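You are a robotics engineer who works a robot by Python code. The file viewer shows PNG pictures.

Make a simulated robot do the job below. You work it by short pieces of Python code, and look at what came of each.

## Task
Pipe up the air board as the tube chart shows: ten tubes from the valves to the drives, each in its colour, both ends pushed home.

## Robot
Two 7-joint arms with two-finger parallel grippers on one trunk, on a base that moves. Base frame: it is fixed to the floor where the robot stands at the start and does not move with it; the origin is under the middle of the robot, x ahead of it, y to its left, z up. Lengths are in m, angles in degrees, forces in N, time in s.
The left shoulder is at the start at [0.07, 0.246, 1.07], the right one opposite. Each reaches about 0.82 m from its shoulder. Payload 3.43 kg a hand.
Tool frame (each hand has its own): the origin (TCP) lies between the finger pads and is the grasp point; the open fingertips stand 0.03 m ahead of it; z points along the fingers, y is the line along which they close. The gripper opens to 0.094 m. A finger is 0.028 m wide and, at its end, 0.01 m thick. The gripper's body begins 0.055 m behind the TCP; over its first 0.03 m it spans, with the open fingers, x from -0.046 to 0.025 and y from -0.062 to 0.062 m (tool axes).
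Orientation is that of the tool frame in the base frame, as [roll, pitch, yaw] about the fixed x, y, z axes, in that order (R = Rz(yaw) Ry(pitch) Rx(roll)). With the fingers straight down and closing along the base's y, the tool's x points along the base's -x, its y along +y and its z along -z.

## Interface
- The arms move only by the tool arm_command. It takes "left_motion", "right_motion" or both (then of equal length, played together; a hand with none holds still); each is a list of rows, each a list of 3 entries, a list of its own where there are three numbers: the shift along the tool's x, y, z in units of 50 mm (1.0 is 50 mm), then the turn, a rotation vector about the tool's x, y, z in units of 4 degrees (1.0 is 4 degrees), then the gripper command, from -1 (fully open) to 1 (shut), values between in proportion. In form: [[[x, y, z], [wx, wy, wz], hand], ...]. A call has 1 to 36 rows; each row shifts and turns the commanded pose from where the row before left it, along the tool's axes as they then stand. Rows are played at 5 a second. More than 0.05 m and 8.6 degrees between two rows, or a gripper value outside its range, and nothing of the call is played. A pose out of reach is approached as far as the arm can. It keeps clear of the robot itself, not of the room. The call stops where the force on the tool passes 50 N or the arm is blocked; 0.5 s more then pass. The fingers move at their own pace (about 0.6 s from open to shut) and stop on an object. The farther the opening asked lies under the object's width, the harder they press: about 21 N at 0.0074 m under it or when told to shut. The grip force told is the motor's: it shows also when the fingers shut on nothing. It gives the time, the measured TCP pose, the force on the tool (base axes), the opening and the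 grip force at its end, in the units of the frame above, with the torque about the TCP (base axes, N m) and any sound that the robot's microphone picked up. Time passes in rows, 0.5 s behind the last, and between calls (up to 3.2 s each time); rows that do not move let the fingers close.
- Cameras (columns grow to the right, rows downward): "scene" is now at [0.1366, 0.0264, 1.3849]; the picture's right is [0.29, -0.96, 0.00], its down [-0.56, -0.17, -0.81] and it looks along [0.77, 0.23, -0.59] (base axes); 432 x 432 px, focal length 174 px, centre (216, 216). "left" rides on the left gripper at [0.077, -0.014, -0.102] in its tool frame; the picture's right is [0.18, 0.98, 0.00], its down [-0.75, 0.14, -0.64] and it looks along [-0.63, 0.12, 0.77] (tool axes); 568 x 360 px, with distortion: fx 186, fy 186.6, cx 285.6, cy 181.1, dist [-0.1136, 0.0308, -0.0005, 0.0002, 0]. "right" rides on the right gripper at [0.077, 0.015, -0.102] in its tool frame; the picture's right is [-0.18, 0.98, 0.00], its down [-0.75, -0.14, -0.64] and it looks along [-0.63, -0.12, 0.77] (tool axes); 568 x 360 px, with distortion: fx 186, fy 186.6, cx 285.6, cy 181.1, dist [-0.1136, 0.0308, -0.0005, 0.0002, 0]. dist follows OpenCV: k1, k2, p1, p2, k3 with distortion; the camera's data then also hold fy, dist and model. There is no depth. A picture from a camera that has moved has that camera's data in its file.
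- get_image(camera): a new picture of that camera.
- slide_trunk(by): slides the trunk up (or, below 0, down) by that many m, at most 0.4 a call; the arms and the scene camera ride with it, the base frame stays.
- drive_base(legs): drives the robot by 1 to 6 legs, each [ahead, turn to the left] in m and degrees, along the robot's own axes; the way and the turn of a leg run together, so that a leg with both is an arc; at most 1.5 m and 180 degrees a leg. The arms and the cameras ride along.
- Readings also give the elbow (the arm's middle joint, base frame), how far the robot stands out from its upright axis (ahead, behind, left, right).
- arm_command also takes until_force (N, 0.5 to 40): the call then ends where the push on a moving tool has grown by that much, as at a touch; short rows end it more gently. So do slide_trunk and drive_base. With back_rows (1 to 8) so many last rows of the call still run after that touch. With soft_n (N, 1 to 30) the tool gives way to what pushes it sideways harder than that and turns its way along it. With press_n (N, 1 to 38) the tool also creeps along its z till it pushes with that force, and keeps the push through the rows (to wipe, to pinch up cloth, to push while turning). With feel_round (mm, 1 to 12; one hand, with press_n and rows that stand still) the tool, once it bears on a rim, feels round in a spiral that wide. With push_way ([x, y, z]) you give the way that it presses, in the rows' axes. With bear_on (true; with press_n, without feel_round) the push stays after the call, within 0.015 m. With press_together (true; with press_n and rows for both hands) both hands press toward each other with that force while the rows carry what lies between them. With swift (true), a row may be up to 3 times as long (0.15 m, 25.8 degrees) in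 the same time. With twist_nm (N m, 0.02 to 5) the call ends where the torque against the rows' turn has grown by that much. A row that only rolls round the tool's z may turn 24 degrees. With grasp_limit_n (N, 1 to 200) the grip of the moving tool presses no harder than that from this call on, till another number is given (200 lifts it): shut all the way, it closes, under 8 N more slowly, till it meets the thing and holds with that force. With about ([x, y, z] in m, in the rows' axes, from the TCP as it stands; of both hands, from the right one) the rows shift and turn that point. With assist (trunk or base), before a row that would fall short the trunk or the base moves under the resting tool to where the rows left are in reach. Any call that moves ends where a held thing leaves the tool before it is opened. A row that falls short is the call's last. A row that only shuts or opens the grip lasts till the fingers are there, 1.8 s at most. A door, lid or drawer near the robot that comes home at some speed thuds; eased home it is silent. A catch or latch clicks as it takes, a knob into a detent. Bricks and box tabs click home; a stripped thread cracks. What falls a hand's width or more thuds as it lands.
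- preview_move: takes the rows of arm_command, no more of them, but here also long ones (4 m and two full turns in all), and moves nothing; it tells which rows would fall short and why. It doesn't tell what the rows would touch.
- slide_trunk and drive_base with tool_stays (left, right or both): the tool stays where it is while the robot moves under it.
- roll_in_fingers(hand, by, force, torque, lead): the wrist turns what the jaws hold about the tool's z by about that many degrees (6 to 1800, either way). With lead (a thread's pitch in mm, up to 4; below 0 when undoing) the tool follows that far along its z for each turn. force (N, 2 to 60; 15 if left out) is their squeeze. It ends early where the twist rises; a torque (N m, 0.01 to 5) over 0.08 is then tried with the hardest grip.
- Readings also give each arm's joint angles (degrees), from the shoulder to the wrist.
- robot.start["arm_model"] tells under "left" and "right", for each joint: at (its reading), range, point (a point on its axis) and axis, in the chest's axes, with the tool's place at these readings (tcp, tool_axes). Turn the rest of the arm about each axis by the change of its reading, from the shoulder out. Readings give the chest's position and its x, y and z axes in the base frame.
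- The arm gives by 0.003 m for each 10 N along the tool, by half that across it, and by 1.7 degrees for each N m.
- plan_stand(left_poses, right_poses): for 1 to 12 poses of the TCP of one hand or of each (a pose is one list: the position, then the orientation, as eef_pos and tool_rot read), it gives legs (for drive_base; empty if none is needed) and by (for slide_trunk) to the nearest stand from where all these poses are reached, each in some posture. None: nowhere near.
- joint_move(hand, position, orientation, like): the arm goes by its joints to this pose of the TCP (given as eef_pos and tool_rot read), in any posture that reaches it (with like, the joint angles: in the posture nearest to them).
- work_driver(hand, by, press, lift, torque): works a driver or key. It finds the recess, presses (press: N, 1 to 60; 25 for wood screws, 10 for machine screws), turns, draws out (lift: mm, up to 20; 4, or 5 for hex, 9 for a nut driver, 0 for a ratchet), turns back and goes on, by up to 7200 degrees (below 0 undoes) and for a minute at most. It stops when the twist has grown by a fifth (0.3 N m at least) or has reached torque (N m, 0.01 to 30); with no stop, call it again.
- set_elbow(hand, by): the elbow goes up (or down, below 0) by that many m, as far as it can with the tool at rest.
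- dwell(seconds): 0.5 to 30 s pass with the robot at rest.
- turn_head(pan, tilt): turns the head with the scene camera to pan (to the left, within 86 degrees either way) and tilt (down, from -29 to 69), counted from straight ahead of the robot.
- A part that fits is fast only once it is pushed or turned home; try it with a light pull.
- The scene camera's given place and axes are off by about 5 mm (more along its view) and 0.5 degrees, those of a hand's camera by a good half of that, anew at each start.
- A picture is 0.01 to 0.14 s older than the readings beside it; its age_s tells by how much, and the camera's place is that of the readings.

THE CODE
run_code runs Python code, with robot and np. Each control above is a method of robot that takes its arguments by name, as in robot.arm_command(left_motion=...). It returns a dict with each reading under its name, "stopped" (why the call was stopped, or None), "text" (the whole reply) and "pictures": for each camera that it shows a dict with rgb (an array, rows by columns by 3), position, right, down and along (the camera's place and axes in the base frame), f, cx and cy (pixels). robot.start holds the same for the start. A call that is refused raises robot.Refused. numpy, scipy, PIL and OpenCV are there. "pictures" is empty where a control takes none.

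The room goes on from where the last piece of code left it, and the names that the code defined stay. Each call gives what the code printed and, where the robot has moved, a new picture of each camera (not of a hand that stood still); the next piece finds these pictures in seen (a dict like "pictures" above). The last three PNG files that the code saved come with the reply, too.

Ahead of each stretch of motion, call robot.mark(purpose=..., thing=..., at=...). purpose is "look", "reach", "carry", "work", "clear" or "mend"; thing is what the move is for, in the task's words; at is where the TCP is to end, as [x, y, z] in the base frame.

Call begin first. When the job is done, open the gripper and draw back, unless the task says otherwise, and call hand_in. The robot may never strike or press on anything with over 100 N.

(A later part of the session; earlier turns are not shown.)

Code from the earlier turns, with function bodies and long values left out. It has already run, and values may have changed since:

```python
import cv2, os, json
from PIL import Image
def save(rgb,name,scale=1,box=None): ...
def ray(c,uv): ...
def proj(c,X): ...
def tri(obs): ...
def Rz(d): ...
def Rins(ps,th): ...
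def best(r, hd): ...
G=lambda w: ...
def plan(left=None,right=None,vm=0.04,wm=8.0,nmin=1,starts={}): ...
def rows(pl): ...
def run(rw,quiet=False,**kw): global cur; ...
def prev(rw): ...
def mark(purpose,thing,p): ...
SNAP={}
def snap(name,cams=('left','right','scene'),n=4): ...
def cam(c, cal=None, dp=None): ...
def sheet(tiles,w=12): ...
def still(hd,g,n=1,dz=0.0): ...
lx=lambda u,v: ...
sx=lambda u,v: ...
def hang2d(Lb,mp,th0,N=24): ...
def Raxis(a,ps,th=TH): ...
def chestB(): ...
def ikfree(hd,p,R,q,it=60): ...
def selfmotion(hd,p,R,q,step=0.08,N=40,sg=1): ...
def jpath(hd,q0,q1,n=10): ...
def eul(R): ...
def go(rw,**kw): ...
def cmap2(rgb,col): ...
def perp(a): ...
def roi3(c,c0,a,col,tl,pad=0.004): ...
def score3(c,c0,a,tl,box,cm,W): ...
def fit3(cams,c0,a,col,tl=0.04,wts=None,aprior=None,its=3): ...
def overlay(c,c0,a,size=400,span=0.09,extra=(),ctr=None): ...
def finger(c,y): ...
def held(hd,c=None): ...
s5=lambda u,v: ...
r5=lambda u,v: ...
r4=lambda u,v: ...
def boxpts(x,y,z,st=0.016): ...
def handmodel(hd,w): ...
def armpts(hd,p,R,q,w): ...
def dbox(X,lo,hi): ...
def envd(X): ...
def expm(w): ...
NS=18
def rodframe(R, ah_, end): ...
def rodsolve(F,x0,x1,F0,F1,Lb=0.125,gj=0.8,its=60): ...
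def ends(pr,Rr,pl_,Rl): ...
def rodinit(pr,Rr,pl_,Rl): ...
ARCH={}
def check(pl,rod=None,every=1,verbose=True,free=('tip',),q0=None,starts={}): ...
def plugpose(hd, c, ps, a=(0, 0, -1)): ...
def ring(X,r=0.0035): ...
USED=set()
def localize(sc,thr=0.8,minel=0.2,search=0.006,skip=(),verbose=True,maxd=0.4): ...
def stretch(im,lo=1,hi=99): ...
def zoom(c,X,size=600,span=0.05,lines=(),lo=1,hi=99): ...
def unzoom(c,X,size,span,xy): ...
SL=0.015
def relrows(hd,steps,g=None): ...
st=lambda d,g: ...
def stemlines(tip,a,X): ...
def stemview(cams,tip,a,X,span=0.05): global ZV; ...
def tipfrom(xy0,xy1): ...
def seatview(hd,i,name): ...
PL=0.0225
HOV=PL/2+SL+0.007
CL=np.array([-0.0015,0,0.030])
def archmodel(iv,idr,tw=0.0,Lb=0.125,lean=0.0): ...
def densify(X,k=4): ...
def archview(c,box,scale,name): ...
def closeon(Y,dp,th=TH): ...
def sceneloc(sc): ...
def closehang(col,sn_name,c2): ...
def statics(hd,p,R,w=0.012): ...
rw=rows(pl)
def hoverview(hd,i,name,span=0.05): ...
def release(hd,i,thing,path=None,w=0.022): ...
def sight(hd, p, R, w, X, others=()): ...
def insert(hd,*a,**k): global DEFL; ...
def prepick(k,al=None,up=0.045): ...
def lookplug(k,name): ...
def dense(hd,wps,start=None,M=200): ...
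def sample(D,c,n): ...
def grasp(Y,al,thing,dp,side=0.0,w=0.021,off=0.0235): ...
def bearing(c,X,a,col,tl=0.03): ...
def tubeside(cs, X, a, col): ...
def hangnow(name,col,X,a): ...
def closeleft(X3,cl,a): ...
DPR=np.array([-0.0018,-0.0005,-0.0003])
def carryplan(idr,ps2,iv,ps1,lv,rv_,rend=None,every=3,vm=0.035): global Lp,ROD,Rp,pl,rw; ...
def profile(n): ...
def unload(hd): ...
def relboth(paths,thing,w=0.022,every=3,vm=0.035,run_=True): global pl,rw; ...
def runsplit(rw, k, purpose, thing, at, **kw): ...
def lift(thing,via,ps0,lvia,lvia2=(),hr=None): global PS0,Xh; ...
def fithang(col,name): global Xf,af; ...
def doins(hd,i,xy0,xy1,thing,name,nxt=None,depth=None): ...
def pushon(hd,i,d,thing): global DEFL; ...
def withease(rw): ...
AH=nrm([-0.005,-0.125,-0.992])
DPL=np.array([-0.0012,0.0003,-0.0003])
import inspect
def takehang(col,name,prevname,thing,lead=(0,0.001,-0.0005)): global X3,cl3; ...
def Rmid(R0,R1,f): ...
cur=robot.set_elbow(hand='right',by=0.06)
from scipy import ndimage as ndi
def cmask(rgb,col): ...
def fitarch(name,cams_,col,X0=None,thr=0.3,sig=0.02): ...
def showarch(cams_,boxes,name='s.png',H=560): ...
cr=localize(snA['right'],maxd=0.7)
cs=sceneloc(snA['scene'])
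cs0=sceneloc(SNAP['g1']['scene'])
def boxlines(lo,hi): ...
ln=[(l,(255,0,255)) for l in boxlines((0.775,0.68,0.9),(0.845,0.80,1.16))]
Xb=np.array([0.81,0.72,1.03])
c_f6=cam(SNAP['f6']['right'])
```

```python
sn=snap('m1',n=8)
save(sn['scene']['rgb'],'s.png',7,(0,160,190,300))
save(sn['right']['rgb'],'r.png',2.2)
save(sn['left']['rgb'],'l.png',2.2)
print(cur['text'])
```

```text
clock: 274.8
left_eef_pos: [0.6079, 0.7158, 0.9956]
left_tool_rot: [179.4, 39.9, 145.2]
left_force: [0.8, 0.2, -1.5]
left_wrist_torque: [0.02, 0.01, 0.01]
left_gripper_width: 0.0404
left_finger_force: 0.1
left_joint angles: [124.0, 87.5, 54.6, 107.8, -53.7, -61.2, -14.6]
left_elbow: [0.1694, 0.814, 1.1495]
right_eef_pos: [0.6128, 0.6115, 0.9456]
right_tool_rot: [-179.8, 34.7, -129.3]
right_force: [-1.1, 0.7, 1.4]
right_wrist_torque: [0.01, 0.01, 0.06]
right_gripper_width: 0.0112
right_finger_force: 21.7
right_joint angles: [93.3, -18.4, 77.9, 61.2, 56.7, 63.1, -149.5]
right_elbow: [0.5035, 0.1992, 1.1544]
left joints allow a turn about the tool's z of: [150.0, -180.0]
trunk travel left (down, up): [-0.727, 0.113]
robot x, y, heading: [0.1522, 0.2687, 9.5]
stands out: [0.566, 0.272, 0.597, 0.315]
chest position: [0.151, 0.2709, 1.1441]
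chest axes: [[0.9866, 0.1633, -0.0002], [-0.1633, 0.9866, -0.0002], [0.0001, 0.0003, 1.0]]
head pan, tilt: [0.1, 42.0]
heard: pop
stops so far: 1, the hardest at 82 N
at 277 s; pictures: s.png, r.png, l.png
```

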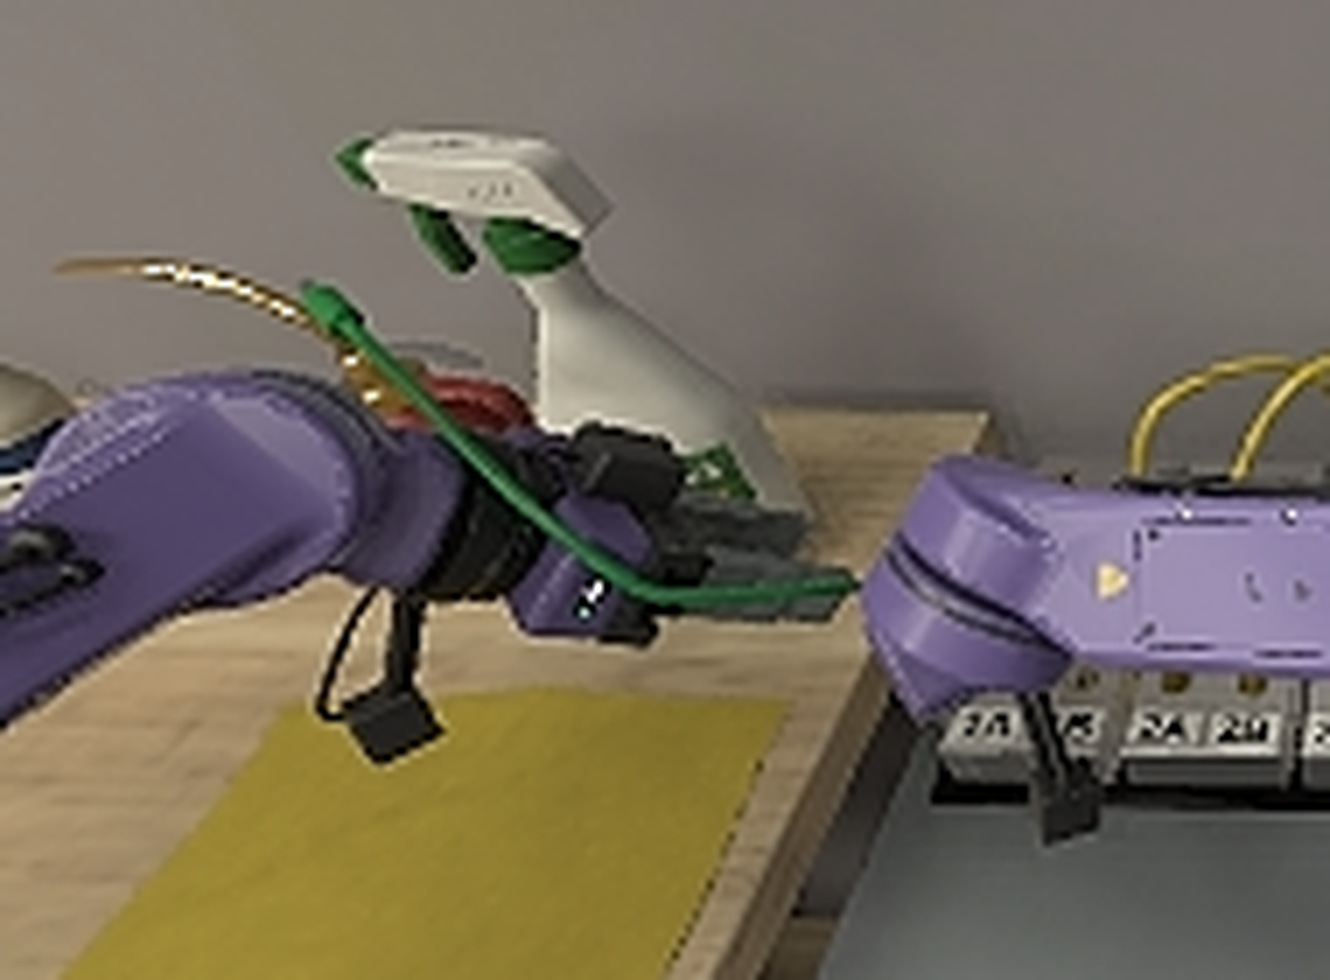

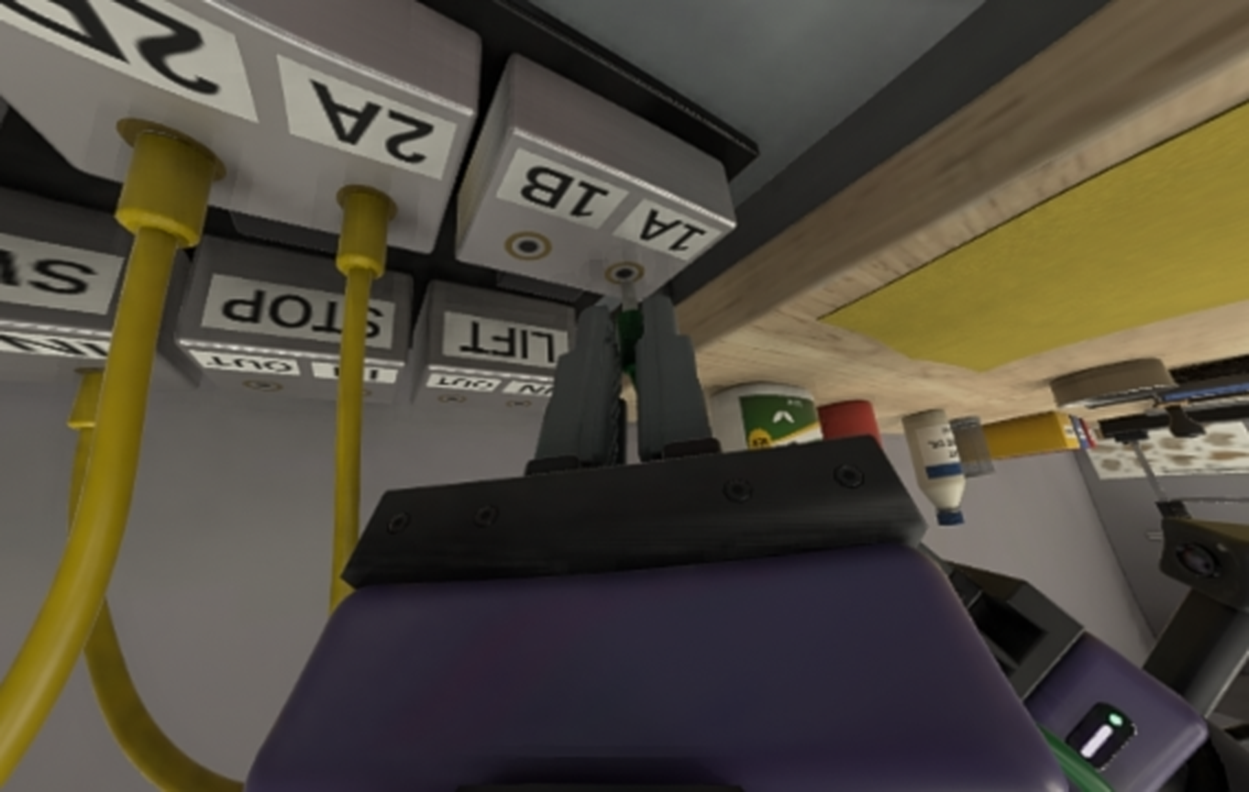

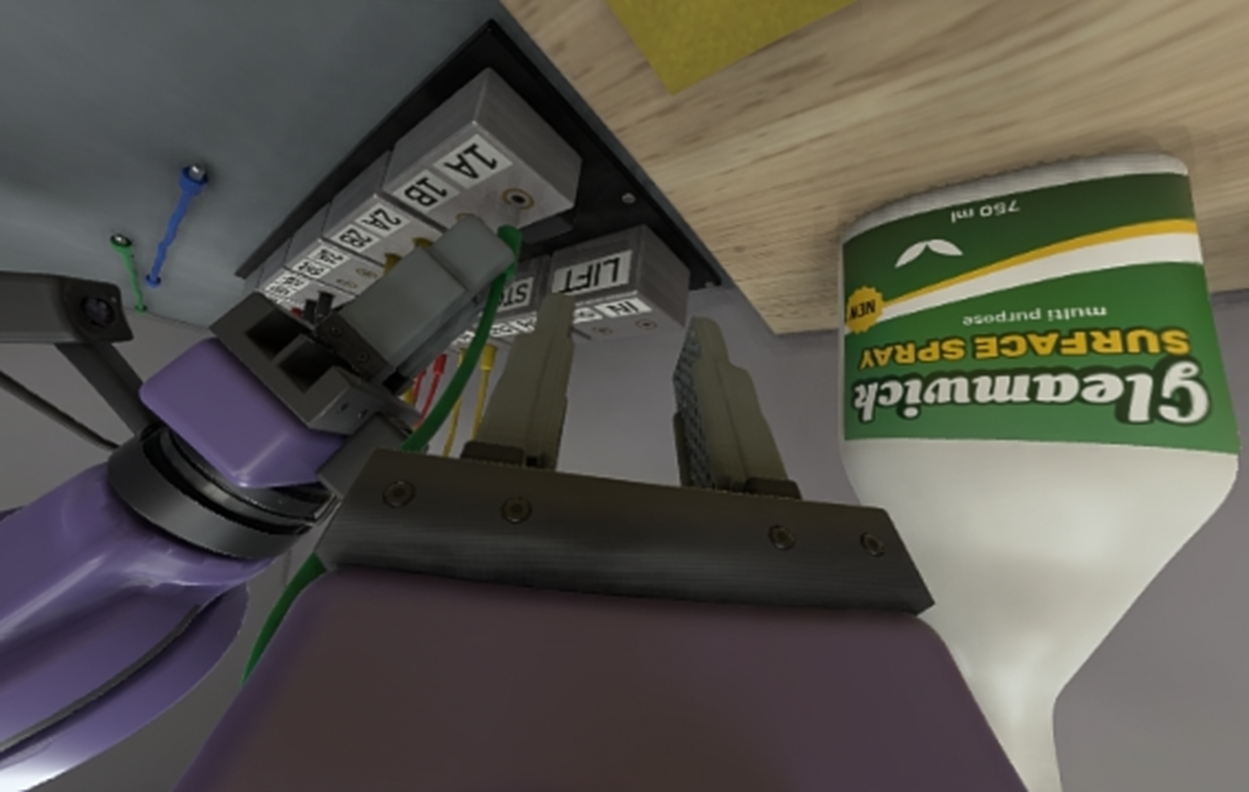

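```python
USED.discard(13);ARCH.pop('1A',None)
cl_=localize(sn['left']);cr_=localize(sn['right']);cs_=sceneloc(sn['scene'])
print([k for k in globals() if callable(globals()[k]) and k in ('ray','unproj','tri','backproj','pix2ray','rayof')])
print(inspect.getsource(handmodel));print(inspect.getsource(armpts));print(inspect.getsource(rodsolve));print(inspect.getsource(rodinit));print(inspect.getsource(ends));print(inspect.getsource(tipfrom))
print(NS,PL,SL,HOV,DPL,DPR)
```

```text
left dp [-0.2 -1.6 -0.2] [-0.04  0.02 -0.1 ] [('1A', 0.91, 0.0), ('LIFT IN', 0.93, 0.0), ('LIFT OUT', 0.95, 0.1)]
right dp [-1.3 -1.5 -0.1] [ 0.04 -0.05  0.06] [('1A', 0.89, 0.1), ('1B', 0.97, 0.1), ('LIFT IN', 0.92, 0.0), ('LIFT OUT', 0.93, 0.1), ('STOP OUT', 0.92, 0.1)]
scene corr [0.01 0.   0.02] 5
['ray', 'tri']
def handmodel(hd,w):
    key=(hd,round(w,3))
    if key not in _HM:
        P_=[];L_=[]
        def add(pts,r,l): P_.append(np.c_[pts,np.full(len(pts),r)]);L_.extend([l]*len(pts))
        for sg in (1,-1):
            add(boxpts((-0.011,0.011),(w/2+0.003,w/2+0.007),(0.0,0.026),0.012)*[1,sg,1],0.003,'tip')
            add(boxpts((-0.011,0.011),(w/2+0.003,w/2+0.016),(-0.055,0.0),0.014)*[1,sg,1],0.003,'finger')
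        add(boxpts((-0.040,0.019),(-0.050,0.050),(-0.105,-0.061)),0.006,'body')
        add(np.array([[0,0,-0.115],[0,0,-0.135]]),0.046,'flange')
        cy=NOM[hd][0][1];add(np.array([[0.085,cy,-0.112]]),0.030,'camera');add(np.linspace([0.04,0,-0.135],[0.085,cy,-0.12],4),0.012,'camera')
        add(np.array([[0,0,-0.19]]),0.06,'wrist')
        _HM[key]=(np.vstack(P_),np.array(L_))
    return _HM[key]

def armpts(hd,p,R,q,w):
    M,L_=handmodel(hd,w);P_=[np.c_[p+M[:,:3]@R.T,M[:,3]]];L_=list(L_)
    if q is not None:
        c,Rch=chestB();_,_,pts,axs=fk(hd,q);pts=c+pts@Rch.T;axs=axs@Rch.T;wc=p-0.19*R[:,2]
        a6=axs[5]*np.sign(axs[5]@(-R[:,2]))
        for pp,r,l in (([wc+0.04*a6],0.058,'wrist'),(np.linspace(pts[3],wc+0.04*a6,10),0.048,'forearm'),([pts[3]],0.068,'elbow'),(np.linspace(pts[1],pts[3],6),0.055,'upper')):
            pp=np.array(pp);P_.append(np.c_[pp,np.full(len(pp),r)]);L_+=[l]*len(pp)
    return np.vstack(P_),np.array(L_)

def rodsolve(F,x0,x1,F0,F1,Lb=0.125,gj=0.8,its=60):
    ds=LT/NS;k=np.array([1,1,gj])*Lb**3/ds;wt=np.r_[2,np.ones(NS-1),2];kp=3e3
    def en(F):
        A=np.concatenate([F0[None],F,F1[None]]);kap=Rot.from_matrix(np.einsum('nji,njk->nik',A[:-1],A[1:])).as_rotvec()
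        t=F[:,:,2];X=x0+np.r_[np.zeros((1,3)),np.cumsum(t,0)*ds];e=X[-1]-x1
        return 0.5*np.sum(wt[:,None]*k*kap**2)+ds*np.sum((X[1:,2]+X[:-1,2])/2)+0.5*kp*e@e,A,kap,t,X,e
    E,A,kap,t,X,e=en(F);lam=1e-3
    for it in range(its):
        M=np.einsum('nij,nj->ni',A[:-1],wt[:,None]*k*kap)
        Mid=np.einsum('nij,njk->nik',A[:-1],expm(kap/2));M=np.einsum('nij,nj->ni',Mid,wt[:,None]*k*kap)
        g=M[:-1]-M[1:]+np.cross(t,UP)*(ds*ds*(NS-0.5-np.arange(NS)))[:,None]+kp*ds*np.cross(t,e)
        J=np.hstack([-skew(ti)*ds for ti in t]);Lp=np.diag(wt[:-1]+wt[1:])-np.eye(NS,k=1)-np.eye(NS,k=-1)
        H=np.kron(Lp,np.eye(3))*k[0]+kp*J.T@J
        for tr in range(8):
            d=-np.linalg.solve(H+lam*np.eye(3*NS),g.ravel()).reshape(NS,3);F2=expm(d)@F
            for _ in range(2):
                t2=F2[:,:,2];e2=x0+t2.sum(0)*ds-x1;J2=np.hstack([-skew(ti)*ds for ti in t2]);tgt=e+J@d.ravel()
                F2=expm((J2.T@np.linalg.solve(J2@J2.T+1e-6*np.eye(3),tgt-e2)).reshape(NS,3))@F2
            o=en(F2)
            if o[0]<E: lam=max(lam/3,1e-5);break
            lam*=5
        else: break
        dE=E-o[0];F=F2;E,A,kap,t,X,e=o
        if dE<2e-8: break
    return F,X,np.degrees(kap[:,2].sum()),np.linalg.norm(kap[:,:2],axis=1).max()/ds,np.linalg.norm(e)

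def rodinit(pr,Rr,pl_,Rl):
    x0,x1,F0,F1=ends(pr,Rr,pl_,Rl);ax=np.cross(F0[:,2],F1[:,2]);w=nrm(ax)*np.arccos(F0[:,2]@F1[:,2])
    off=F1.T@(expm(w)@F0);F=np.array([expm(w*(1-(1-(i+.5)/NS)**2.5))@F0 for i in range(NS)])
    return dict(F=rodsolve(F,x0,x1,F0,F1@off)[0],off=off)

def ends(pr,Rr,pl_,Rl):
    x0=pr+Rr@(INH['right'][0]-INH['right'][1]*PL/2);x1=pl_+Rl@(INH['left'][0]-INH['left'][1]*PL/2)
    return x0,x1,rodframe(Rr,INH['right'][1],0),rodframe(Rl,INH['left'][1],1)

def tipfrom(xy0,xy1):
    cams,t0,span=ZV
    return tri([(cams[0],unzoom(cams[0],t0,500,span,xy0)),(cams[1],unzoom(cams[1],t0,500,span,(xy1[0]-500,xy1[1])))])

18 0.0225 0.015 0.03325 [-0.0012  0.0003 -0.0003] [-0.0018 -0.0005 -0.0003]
at 277 s; pictures: none, as the robot has not moved
```

```python
pts_s=np.array([(850,584),(780,588),(700,596),(650,595),(610,572),(560,538),(500,485),(450,430),(400,378),(355,330),(330,305)])/7+[0,160]-0.5
pL,RL=best(cur,'left')
gm={k:cmask(c['rgb'],'G') for k,c in (('l',cl_),('r',cr_))}
for uv in pts_s:
    d=ray(cs_,uv);d=d[1] if isinstance(d,tuple) else d
    ts=np.arange(0.40,0.75,0.002);X=cs_['position']+np.outer(ts,d);out=[]
    for k,c in (('l',cl_),('r',cr_)):
        q=proj(c,X);front=((X-c['position'])@c['along'])>0.3*np.linalg.norm(X-c['position'],axis=1)
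        g=ndi.map_coordinates(gm[k],[q[:,1],q[:,0]],order=1,cval=0)*front;m=g>0.25
        if m.any():
            lab,n=ndi.label(m)
            for j in range(1,n+1): out.append((k,X[lab==j].mean(0).round(3).tolist(),((X[lab==j].mean(0)-pL)@RL).round(3).tolist()))
    print(uv.round(1),out)
M,la=handmodel('left',0.04)
im=np.array(Image.fromarray(sn['scene']['rgb']).crop((0,160,190,300)).resize((1330,980),Image.LANCZOS))
for q in (proj(cs_,pL+M[:,:3]@RL.T)-[0,160]+0.5)*7: cv2.circle(im,(int(q[0]),int(q[1])),2,(255,255,0),-1)
save(im,'s.png')
```

```text
[120.9 242.9] [('l', [0.677, 0.553, 1.016], [-0.032, -0.068, -0.001])]
[110.9 243.5] [('r', [0.724, 0.633, 0.953], [0.024, 0.022, 0.036])]
[ 99.5 244.6] [('l', [0.639, 0.585, 1.054], [-0.019, -0.071, -0.062])]
[ 92.4 244.5] [('l', [0.63, 0.595, 1.066], [-0.016, -0.069, -0.08]), ('r', [0.633, 0.599, 1.062], [-0.013, -0.064, -0.077])]
[ 86.6 241.2] [('l', [0.697, 0.685, 0.997], [0.037, 0.042, -0.034]), ('r', [0.638, 0.614, 1.07], [-0.013, -0.049, -0.087])]
[ 79.5 236.4] []
[ 70.9 228.8] []
[ 63.8 220.9] []
[ 56.6 213.5] []
[ 50.2 206.6] []
[ 46.6 203.1] []
at 277 s; pictures: s.png
```

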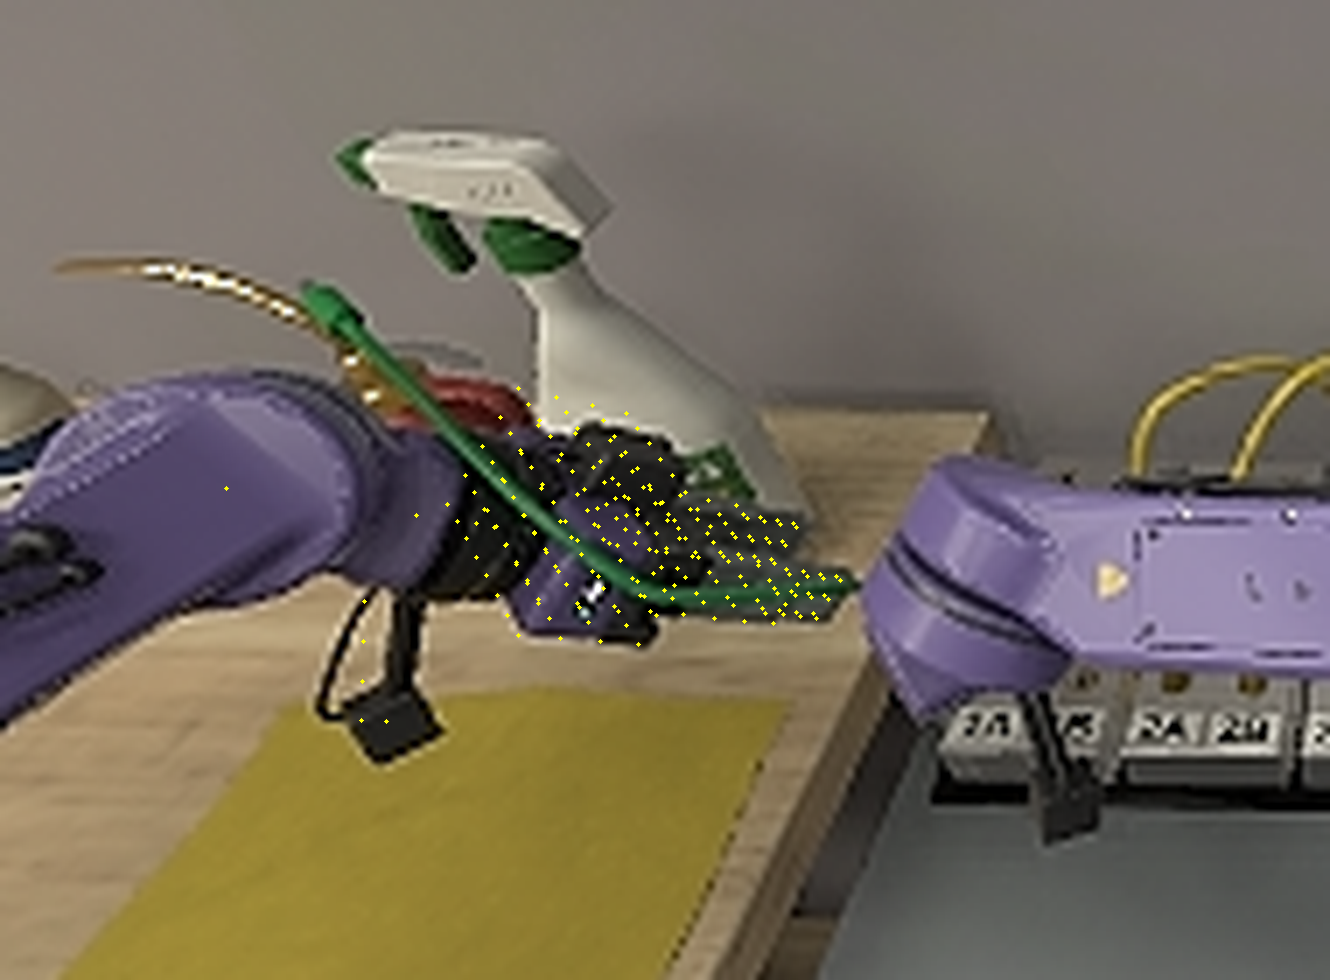

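```python
p,R=best(cur,'right')
w1=[(p+np.array([-0.005,-0.003,0.05]),R,None),((0.67,0.485,1.11),Rins(215,33),None),((0.62,0.37,1.21),Rins(190,22),None)]
pl=plan(right=w1,vm=0.025,wm=5);q_,_=check(pl,None,2);rw=rows(pl);prev(rw);print(np.degrees(q_['right']).round())
```

```text
0 L-R  37 finger/body | r  46 finger/valves ;  16 body/2A
 2 L-R  29 body/body | r  82 finger/valves ;  26 body/2A
 4 L-R  42 body/body | r 116 upper/head ;  54 finger/2A
 6 L-R  60 body/finger | r 102 upper/head ;  66 tip/2A
 8 L-R  84 body/tip | r  89 upper/head ;  84 tip/2A
10 L-R 125 body/tip | r  77 upper/head ; 112 tip/2A
12 L-R 171 body/tip | r  69 upper/head ; 144 tip/2A
14 L-R 210 wrist/body | r  72 upper/head ; 172 tip/2B
16 L-R 222 wrist/body | r  76 upper/head ; 178 tip/2B
16 rows; every row is in reach
[ 129.    0.   90.   80.   72.  110. -144.]
at 277 s; pictures: scene
```

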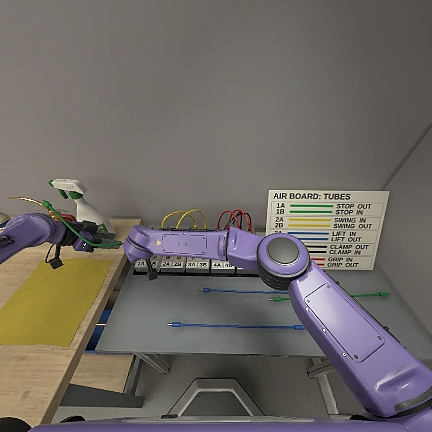

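```python
w1=[(p+np.array([-0.008,-0.010,0.05]),R,None),((0.67,0.475,1.11),Rins(215,33),None),((0.62,0.37,1.21),Rins(190,20),None)]
pl=plan(right=w1,vm=0.022,wm=5);rw=rows(pl)
mark("mend","first green tube, off the left hand after it popped out of STOP OUT",(0.62,0.37,1.21))
r=go(rw)
sn=snap('m2',n=4)
save(sn['scene']['rgb'],'s.png',4,(0,60,300,340))
```

```text
stopped: None | t 281.0
  left [0.7055 0.6189 0.9962] z [ 0.47 -0.43 -0.77] F [-0.2 -0.5 -0.4] w 0.0404 0.1 q [124  88  54 108 -54 -61 -15] elb [0.29 0.78 1.16]
  right [0.6211 0.3688 1.2089] z [ 0.33  0.07 -0.94] F [ 1.1 -0.4 -0.6] w 0.0112 21.4 q [ 128    0   90   78   73  110 -145] elb [0.49 0.03 1.32]
  >> right joints allow a turn about the tool's z of: [350.0, -30.0]
  >> stops so far: 1, the hardest at 82 N
at 284 s; pictures: scene, right, s.png
```

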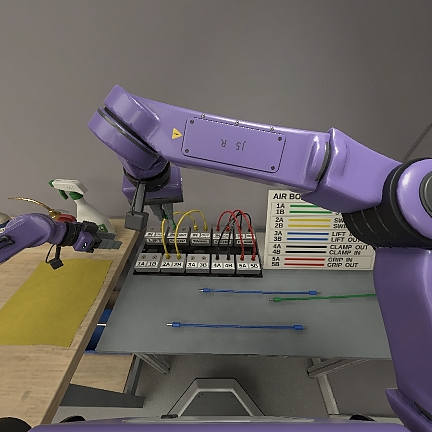

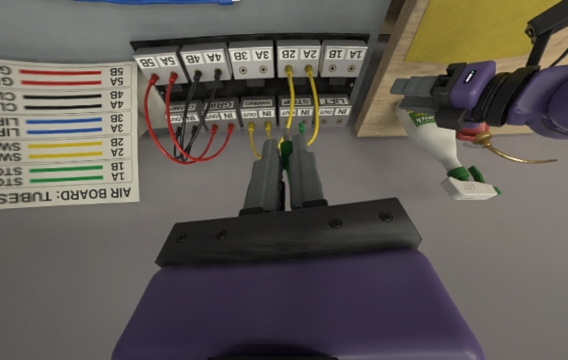

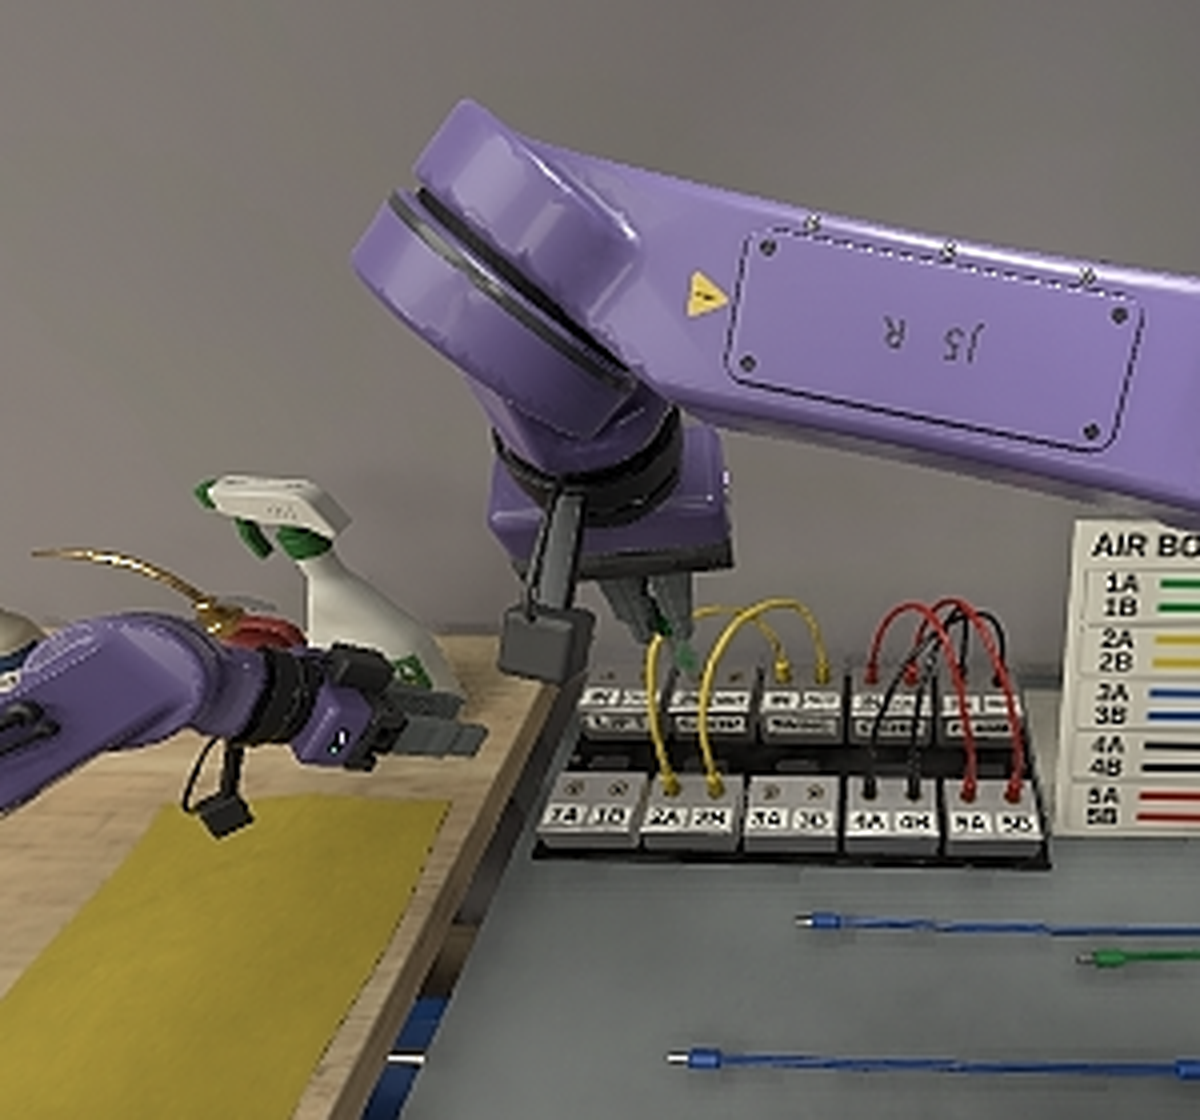

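```python
sn=snap('m3',n=4)
cl_=localize(sn['left']);cr_=localize(sn['right'],maxd=0.7);cs_=sceneloc(sn['scene'])
save(sn['left']['rgb'],'l.png',2.2)
save(sn['right']['rgb'],'r.png',8,(230,90,360,180))
save(sn['scene']['rgb'],'s.png',10,(140,190,230,260))
```

```text
left dp [-0.1 -0.9 -0.9] [ 0.01  0.02 -0.08] [('1A', 0.97, 0.0), ('1B', 0.97, 0.0), ('LIFT IN', 0.92, 0.0), ('LIFT OUT', 0.95, 0.0)]
right dp [ 0.2 -0.  -0.4] [-0.01 -0.05 -0.06] [('1A', 0.97, 0.1), ('1B', 0.98, 0.0), ('3A', 0.98, 0.1), ('3B', 0.98, 0.1), ('LIFT IN', 0.98, 0.1), ('LIFT OUT', 0.94, 0.0), ('STOP IN', 0.97, 0.1)]
scene corr [0.02 0.07 0.04] 5
at 286 s; pictures: l.png, r.png, s.png
```

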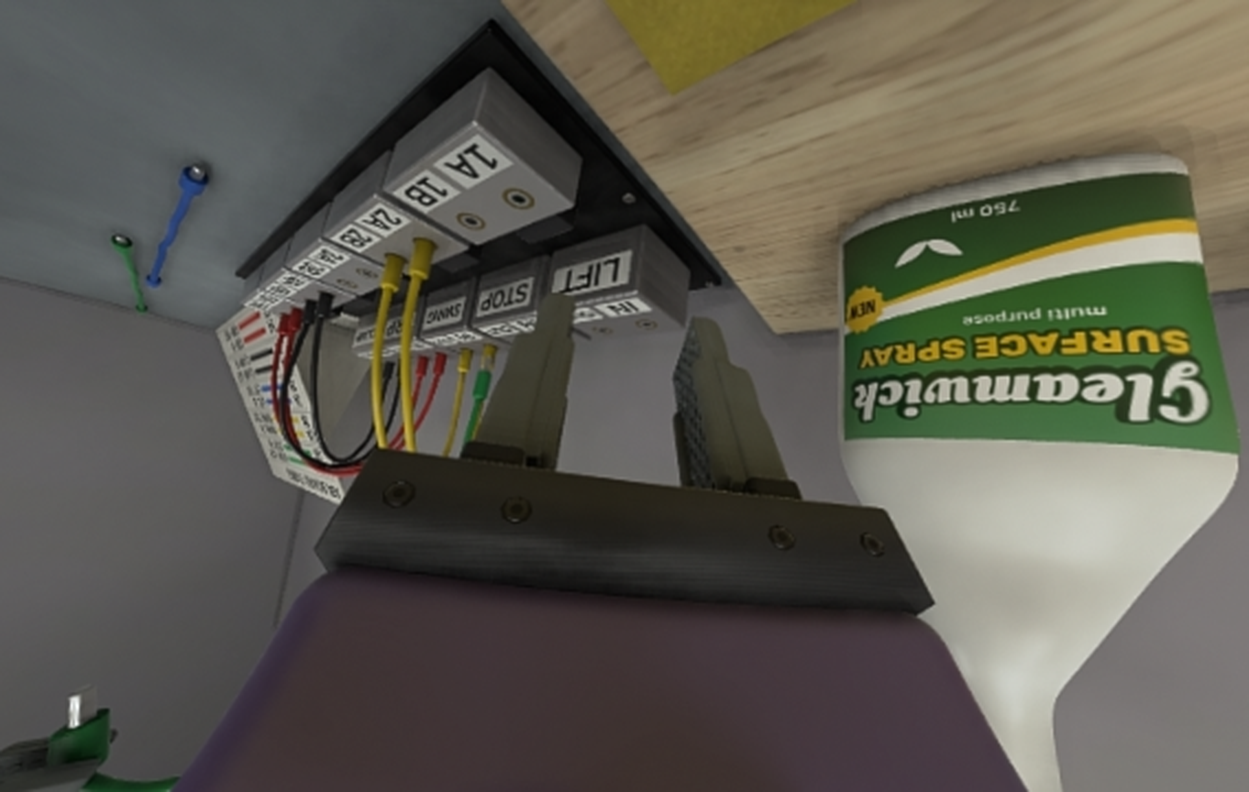

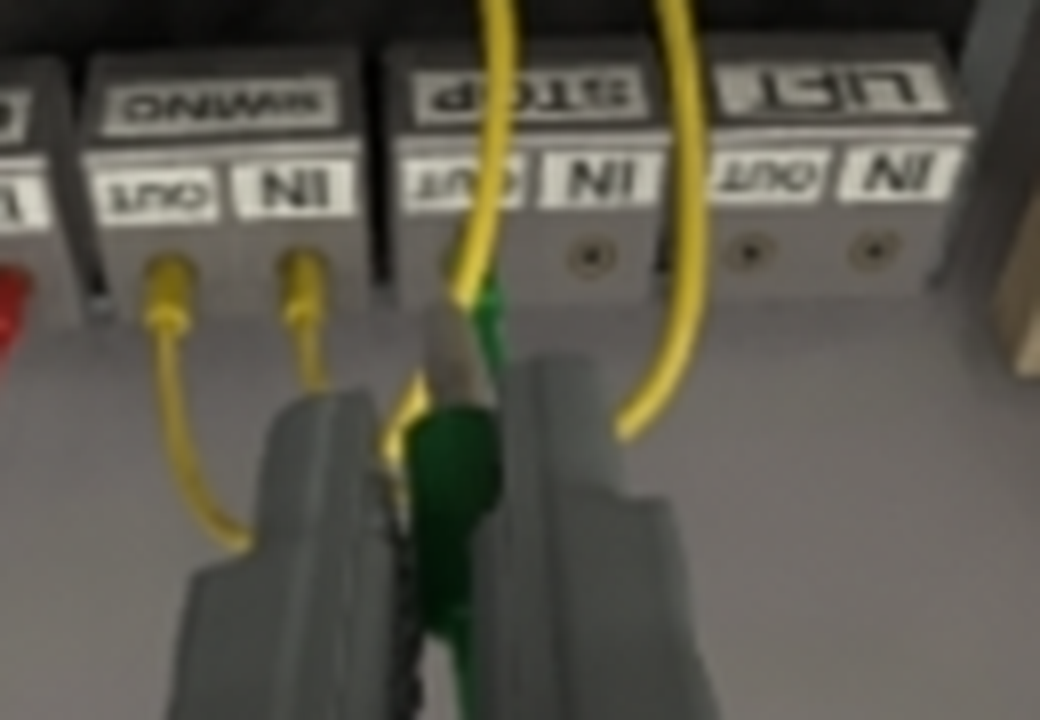

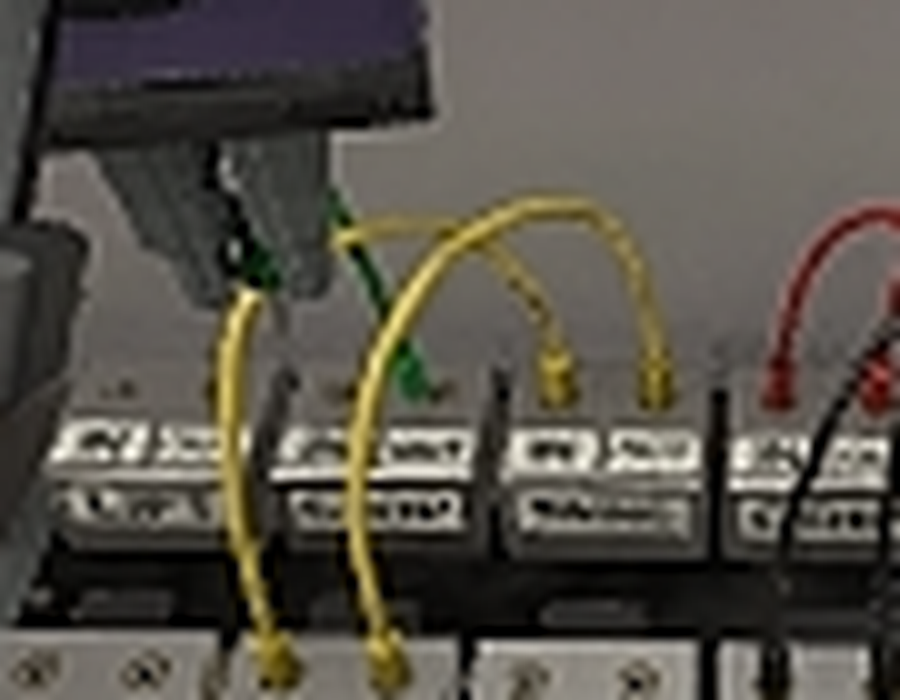

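```python
X0,e=tri([(cl_,(218.1,174.5)),(cs_,(180.3,226.7)),(cr_,(290.5,127.6))]);print(X0,e)
X_,a_,sc=fit3([cl_,cs_],X0,np.array([0.05,0,-1.0]),'G',tl=0.04,wts=[3,1],aprior=(np.array([0,0,-1.0]),8),its=1);print(X_,a_,sc)
save(sheet([overlay(c,X_,a_,480,0.14) for c in (cl_,cs_,cr_)],3),'p.png')
ARCH['2A']=fitarch('2A',[cr_,cs_,cl_],'Y');ARCH['2B']=fitarch('2B',[cr_,cs_,cl_],'Y')
showarch([cr_,cs_,cl_],[(230,50,360,180),(135,190,275,290),(120,60,300,240)],H=460)
print(ARCH['2A'][::6].round(3))
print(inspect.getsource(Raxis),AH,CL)
```

```text
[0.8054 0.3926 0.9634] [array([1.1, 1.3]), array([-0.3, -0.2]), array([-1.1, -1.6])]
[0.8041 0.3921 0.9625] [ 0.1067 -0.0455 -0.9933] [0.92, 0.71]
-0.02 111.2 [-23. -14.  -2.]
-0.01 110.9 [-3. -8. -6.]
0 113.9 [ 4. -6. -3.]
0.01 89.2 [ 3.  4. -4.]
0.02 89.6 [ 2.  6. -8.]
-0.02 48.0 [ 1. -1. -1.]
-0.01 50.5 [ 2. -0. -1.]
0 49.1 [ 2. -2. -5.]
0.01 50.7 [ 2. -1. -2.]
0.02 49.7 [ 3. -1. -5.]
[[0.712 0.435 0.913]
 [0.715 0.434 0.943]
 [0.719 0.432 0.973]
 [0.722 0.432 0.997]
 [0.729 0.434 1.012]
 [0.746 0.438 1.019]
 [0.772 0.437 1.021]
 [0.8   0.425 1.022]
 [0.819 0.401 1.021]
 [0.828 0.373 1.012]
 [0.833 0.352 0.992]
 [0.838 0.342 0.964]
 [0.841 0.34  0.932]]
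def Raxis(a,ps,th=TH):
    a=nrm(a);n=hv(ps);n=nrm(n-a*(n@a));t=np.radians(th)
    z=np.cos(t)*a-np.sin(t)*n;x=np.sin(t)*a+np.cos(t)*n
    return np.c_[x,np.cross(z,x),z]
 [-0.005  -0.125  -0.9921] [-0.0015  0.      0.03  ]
at 286 s; pictures: p.png, s.png
```

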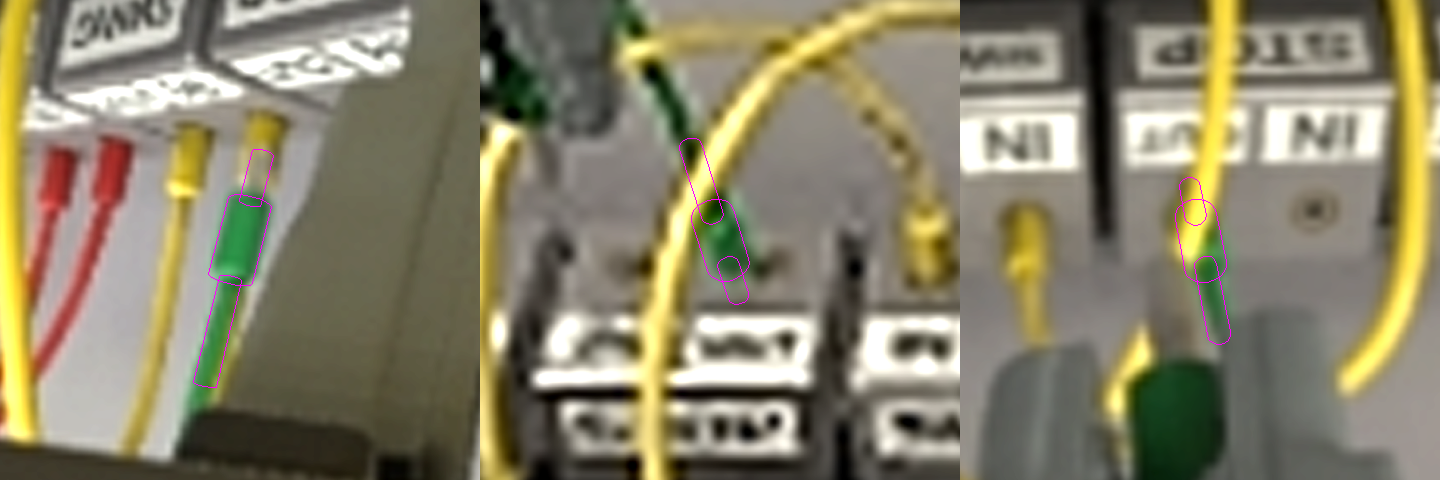

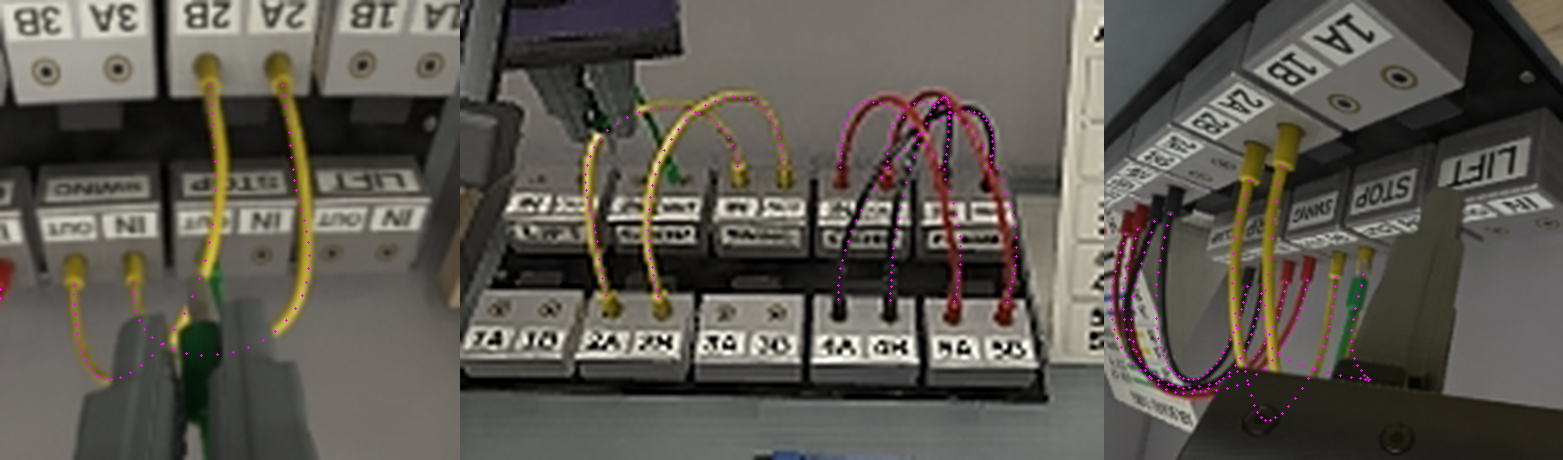

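```python
ARCH['2A']=fitarch('2A',[cr,cs0],'Y',X0=densify(archmodel(2,14,0)));ARCH['2B']=fitarch('2B',[cr,cs0],'Y',X0=densify(archmodel(3,15,0)))
p,R=best(cur,'right');HO2=X_-p;A2=a_.copy();print(HO2,[ (j.get('range')) for j in robot.start['arm_model']['right']['joints']] if 'joints' in robot.start['arm_model']['right'] else robot.start['arm_model']['right'].keys())
for tgt,ps,th in [((0.60,0.465,1.25),190,20),((0.60,0.465,1.24),190,18),((0.595,0.45,1.24),196,18)]:
    pl=plan(right=[(np.array(tgt),Rins(ps,th),None)],vm=0.015,wm=5);q_,_=check(pl,None,20);rw=rows(pl);prev(rw);print(np.degrees(q_['right']).round())
for ps in (110,120,130):
    Rh=Raxis(A2,ps);Xh_=np.array([0.785,0.49,0.995]);ph=Xh_-Rh@CL
    print(ps,statics('left',ph,Rh,0.028),statics('left',ph-0.05*Rh[:,2],Rh,0.04))
```

```text
-0.02 32.6 [-20.  -5.  -7.]
-0.01 29.9 [-14.   1. -10.]
0 11.7 [ 0. 18.  0.]
0.01 11.9 [ 2. 15. -2.]
0.02 12.1 [-4. 19. -2.]
-0.02 15.8 [ 4.  3. -5.]
-0.01 14.8 [ 3.  6. -0.]
0 14.6 [3. 4. 0.]
0.01 14.4 [5. 8. 0.]
0.02 14.9 [8. 9. 0.]
[ 0.1829  0.0233 -0.2463] dict_keys(['at', 'range', 'point', 'axis', 'slides', 'tcp', 'tool_axes'])
 0 L-R 222 wrist/body | r  76 upper/head ; 176 tip/2B
10 L-R 151 wrist/tip | r   6 upper/head ; 219 tip/2A IK 0.008
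10 rows; right hand would fall short: row 7, 8, 9 (row 7: the arm would meet the robot's body; short by 0.014 m and 0.0 degrees; no clear posture reaches the last pose from here; it does with the tool turned by [13.0, 4.0, 5.0] degrees about the base axes; with assist the robot looks for a place from which the rows are in reach)
[ 135.  -21.   90.   50.   77.  114. -153.]
 0 L-R 222 wrist/body | r  76 upper/head ; 176 tip/2B
 9 L-R 148 wrist/tip | r  11 upper/head ; 210 tip/2A IK 0.008
9 rows; right hand would fall short: row 6, 7, 8 (row 6: the arm would meet the robot's body; short by 0.009 m and 0.0 degrees; no clear posture reaches the last pose from here; it does with the tool turned by [14.0, 4.0, 5.0] degrees about the base axes; with assist the robot looks for a place from which the rows are in reach)
[ 134.  -21.   90.   50.   77.  115. -153.]
 0 L-R 222 wrist/body | r  76 upper/head ; 176 tip/2B
 9 L-R 160 wrist/tip | r  16 upper/head ; 212 tip/2A
9 rows; right hand would fall short: row 8 (row 8: the arm would meet the robot's body; short by 0.006 m and 0.0 degrees; the last pose is in reach with the trunk moved by 0.05 m; with assist the robot looks for a place from which the rows are in reach)
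[ 133.  -19.   91.   54.   77.  115. -158.]
110 (['wrist/bottle 21'], np.float64(0.0), [104.0, 62.0, 74.0, 89.0, -37.0, -67.0, -37.0]) (['wrist/bottle 25'], np.float64(0.0), [109.0, 66.0, 74.0, 90.0, -33.0, -74.0, -35.0])
120 ([], np.float64(0.0001), [109.0, 64.0, 69.0, 96.0, -44.0, -59.0, -26.0]) ([], np.float64(0.0), [114.0, 69.0, 69.0, 98.0, -41.0, -66.0, -24.0])
130 ([], np.float64(0.0001), [115.0, 65.0, 62.0, 101.0, -54.0, -51.0, -13.0]) ([], np.float64(0.0), [121.0, 71.0, 62.0, 104.0, -50.0, -59.0, -11.0])
at 286 s; pictures: scene
```

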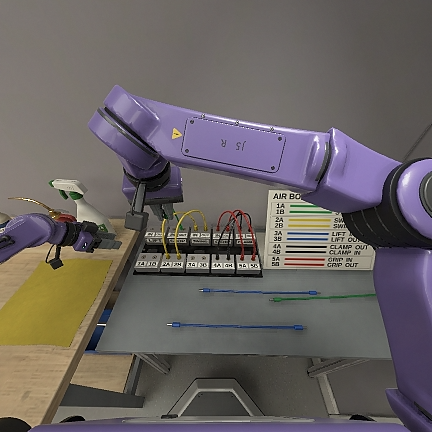

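```python
print(robot.start['arm_model']['right']['range'])
for tgt,ps,th in [((0.625,0.39,1.225),212,20),((0.62,0.41,1.225),205,20),((0.615,0.42,1.22),205,22),((0.62,0.42,1.21),205,24)]:
    pl=plan(right=[(np.array(tgt),Rins(ps,th),None)],vm=0.015,wm=4);q_,_=check(pl,None,20);rw=rows(pl);prev(rw);print(np.degrees(q_['right']).round(),np.array(tgt)+Rz(ps-190)@HO2)
```

```text
[[-66.0, 170.0], [-23.0, 147.0], [-147.0, 147.0], [2.0, 144.0], [-164.0, 164.0], [-164.0, 164.0], [-172.0, 172.0]]
 0 L-R 222 wrist/body | r  76 upper/head ; 176 tip/2B
 8 L-R 211 wrist/body | r  76 upper/head ; 185 tip/2A
8 rows; every row is in reach
[ 127.   -1.   93.   73.   77.  106. -167.] [0.7859 0.4802 0.9787]
 0 L-R 222 wrist/body | r  76 upper/head ; 176 tip/2B
 5 L-R 193 wrist/body | r  57 upper/head ; 186 tip/2A
5 rows; every row is in reach
[ 128.   -7.   92.   68.   76.  108. -161.] [0.7907 0.4799 0.9787]
 0 L-R 222 wrist/body | r  76 upper/head ; 176 tip/2B
 5 L-R 182 wrist/body | r  56 upper/head ; 184 tip/2A
5 rows; every row is in reach
[ 128.   -7.   93.   70.   74.  106. -157.] [0.7857 0.4899 0.9737]
 0 L-R 222 wrist/body | r  76 upper/head ; 176 tip/2B
 5 L-R 179 wrist/body | r  63 upper/head ; 173 tip/2A
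5 rows; every row is in reach
[ 127.   -6.   92.   73.   73.  103. -155.] [0.7907 0.4899 0.9637]
at 286 s; pictures: scene
```

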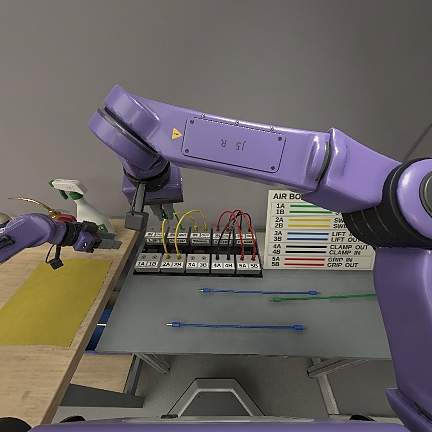

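```python
tgt=np.array((0.618,0.415,1.225))
pl=plan(right=[(tgt,Rins(205,21),None)],vm=0.008,wm=2.5);rw=rows(pl)
mark("mend","first green tube: free end clear of the 2A arch",tgt)
r=go(rw)
sn=snap('m4',n=4)
cl_=localize(sn['left']);cr_=localize(sn['right'],maxd=0.7);cs_=sceneloc(sn['scene'])
Xe=np.array([0.789,0.485,0.977])
save(sheet([overlay(c,Xe,A2,480,0.25) for c in (cl_,cs_,cr_)],3),'p.png')
```

```text
stopped: None | t 287.9
  left [0.7055 0.619  0.9962] z [ 0.47 -0.43 -0.77] F [-0.6  0.2 -0.7] w 0.0404 0.1 q [124  88  54 108 -54 -61 -15] elb [0.29 0.78 1.16]
  right [0.6173 0.4151 1.2257] z [ 0.33  0.14 -0.93] F [0.5 1.1 0. ] w 0.0112 21.3 q [ 129   -7   92   69   75  108 -159] elb [0.48 0.07 1.33]
  >> right joints allow a turn about the tool's z of: [360.0, -10.0]
  >> stops so far: 1, the hardest at 82 N
left dp [-0.2 -0.9 -0.8] [-0.    0.04 -0.05] [('1A', 0.97, 0.0), ('1B', 0.97, 0.0), ('LIFT IN', 0.92, 0.0), ('LIFT OUT', 0.95, 0.0)]
right dp [-0.7 -0.2 -0. ] [ 0.02 -0.03  0.02] [('1A', 0.98, 0.1), ('1B', 0.98, 0.0), ('3A', 0.98, 0.0), ('3B', 0.97, 0.0), ('LIFT IN', 0.97, 0.1), ('LIFT OUT', 0.96, 0.1)]
scene corr [0.02 0.06 0.06] 5
at 291 s; pictures: scene, right, p.png
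```

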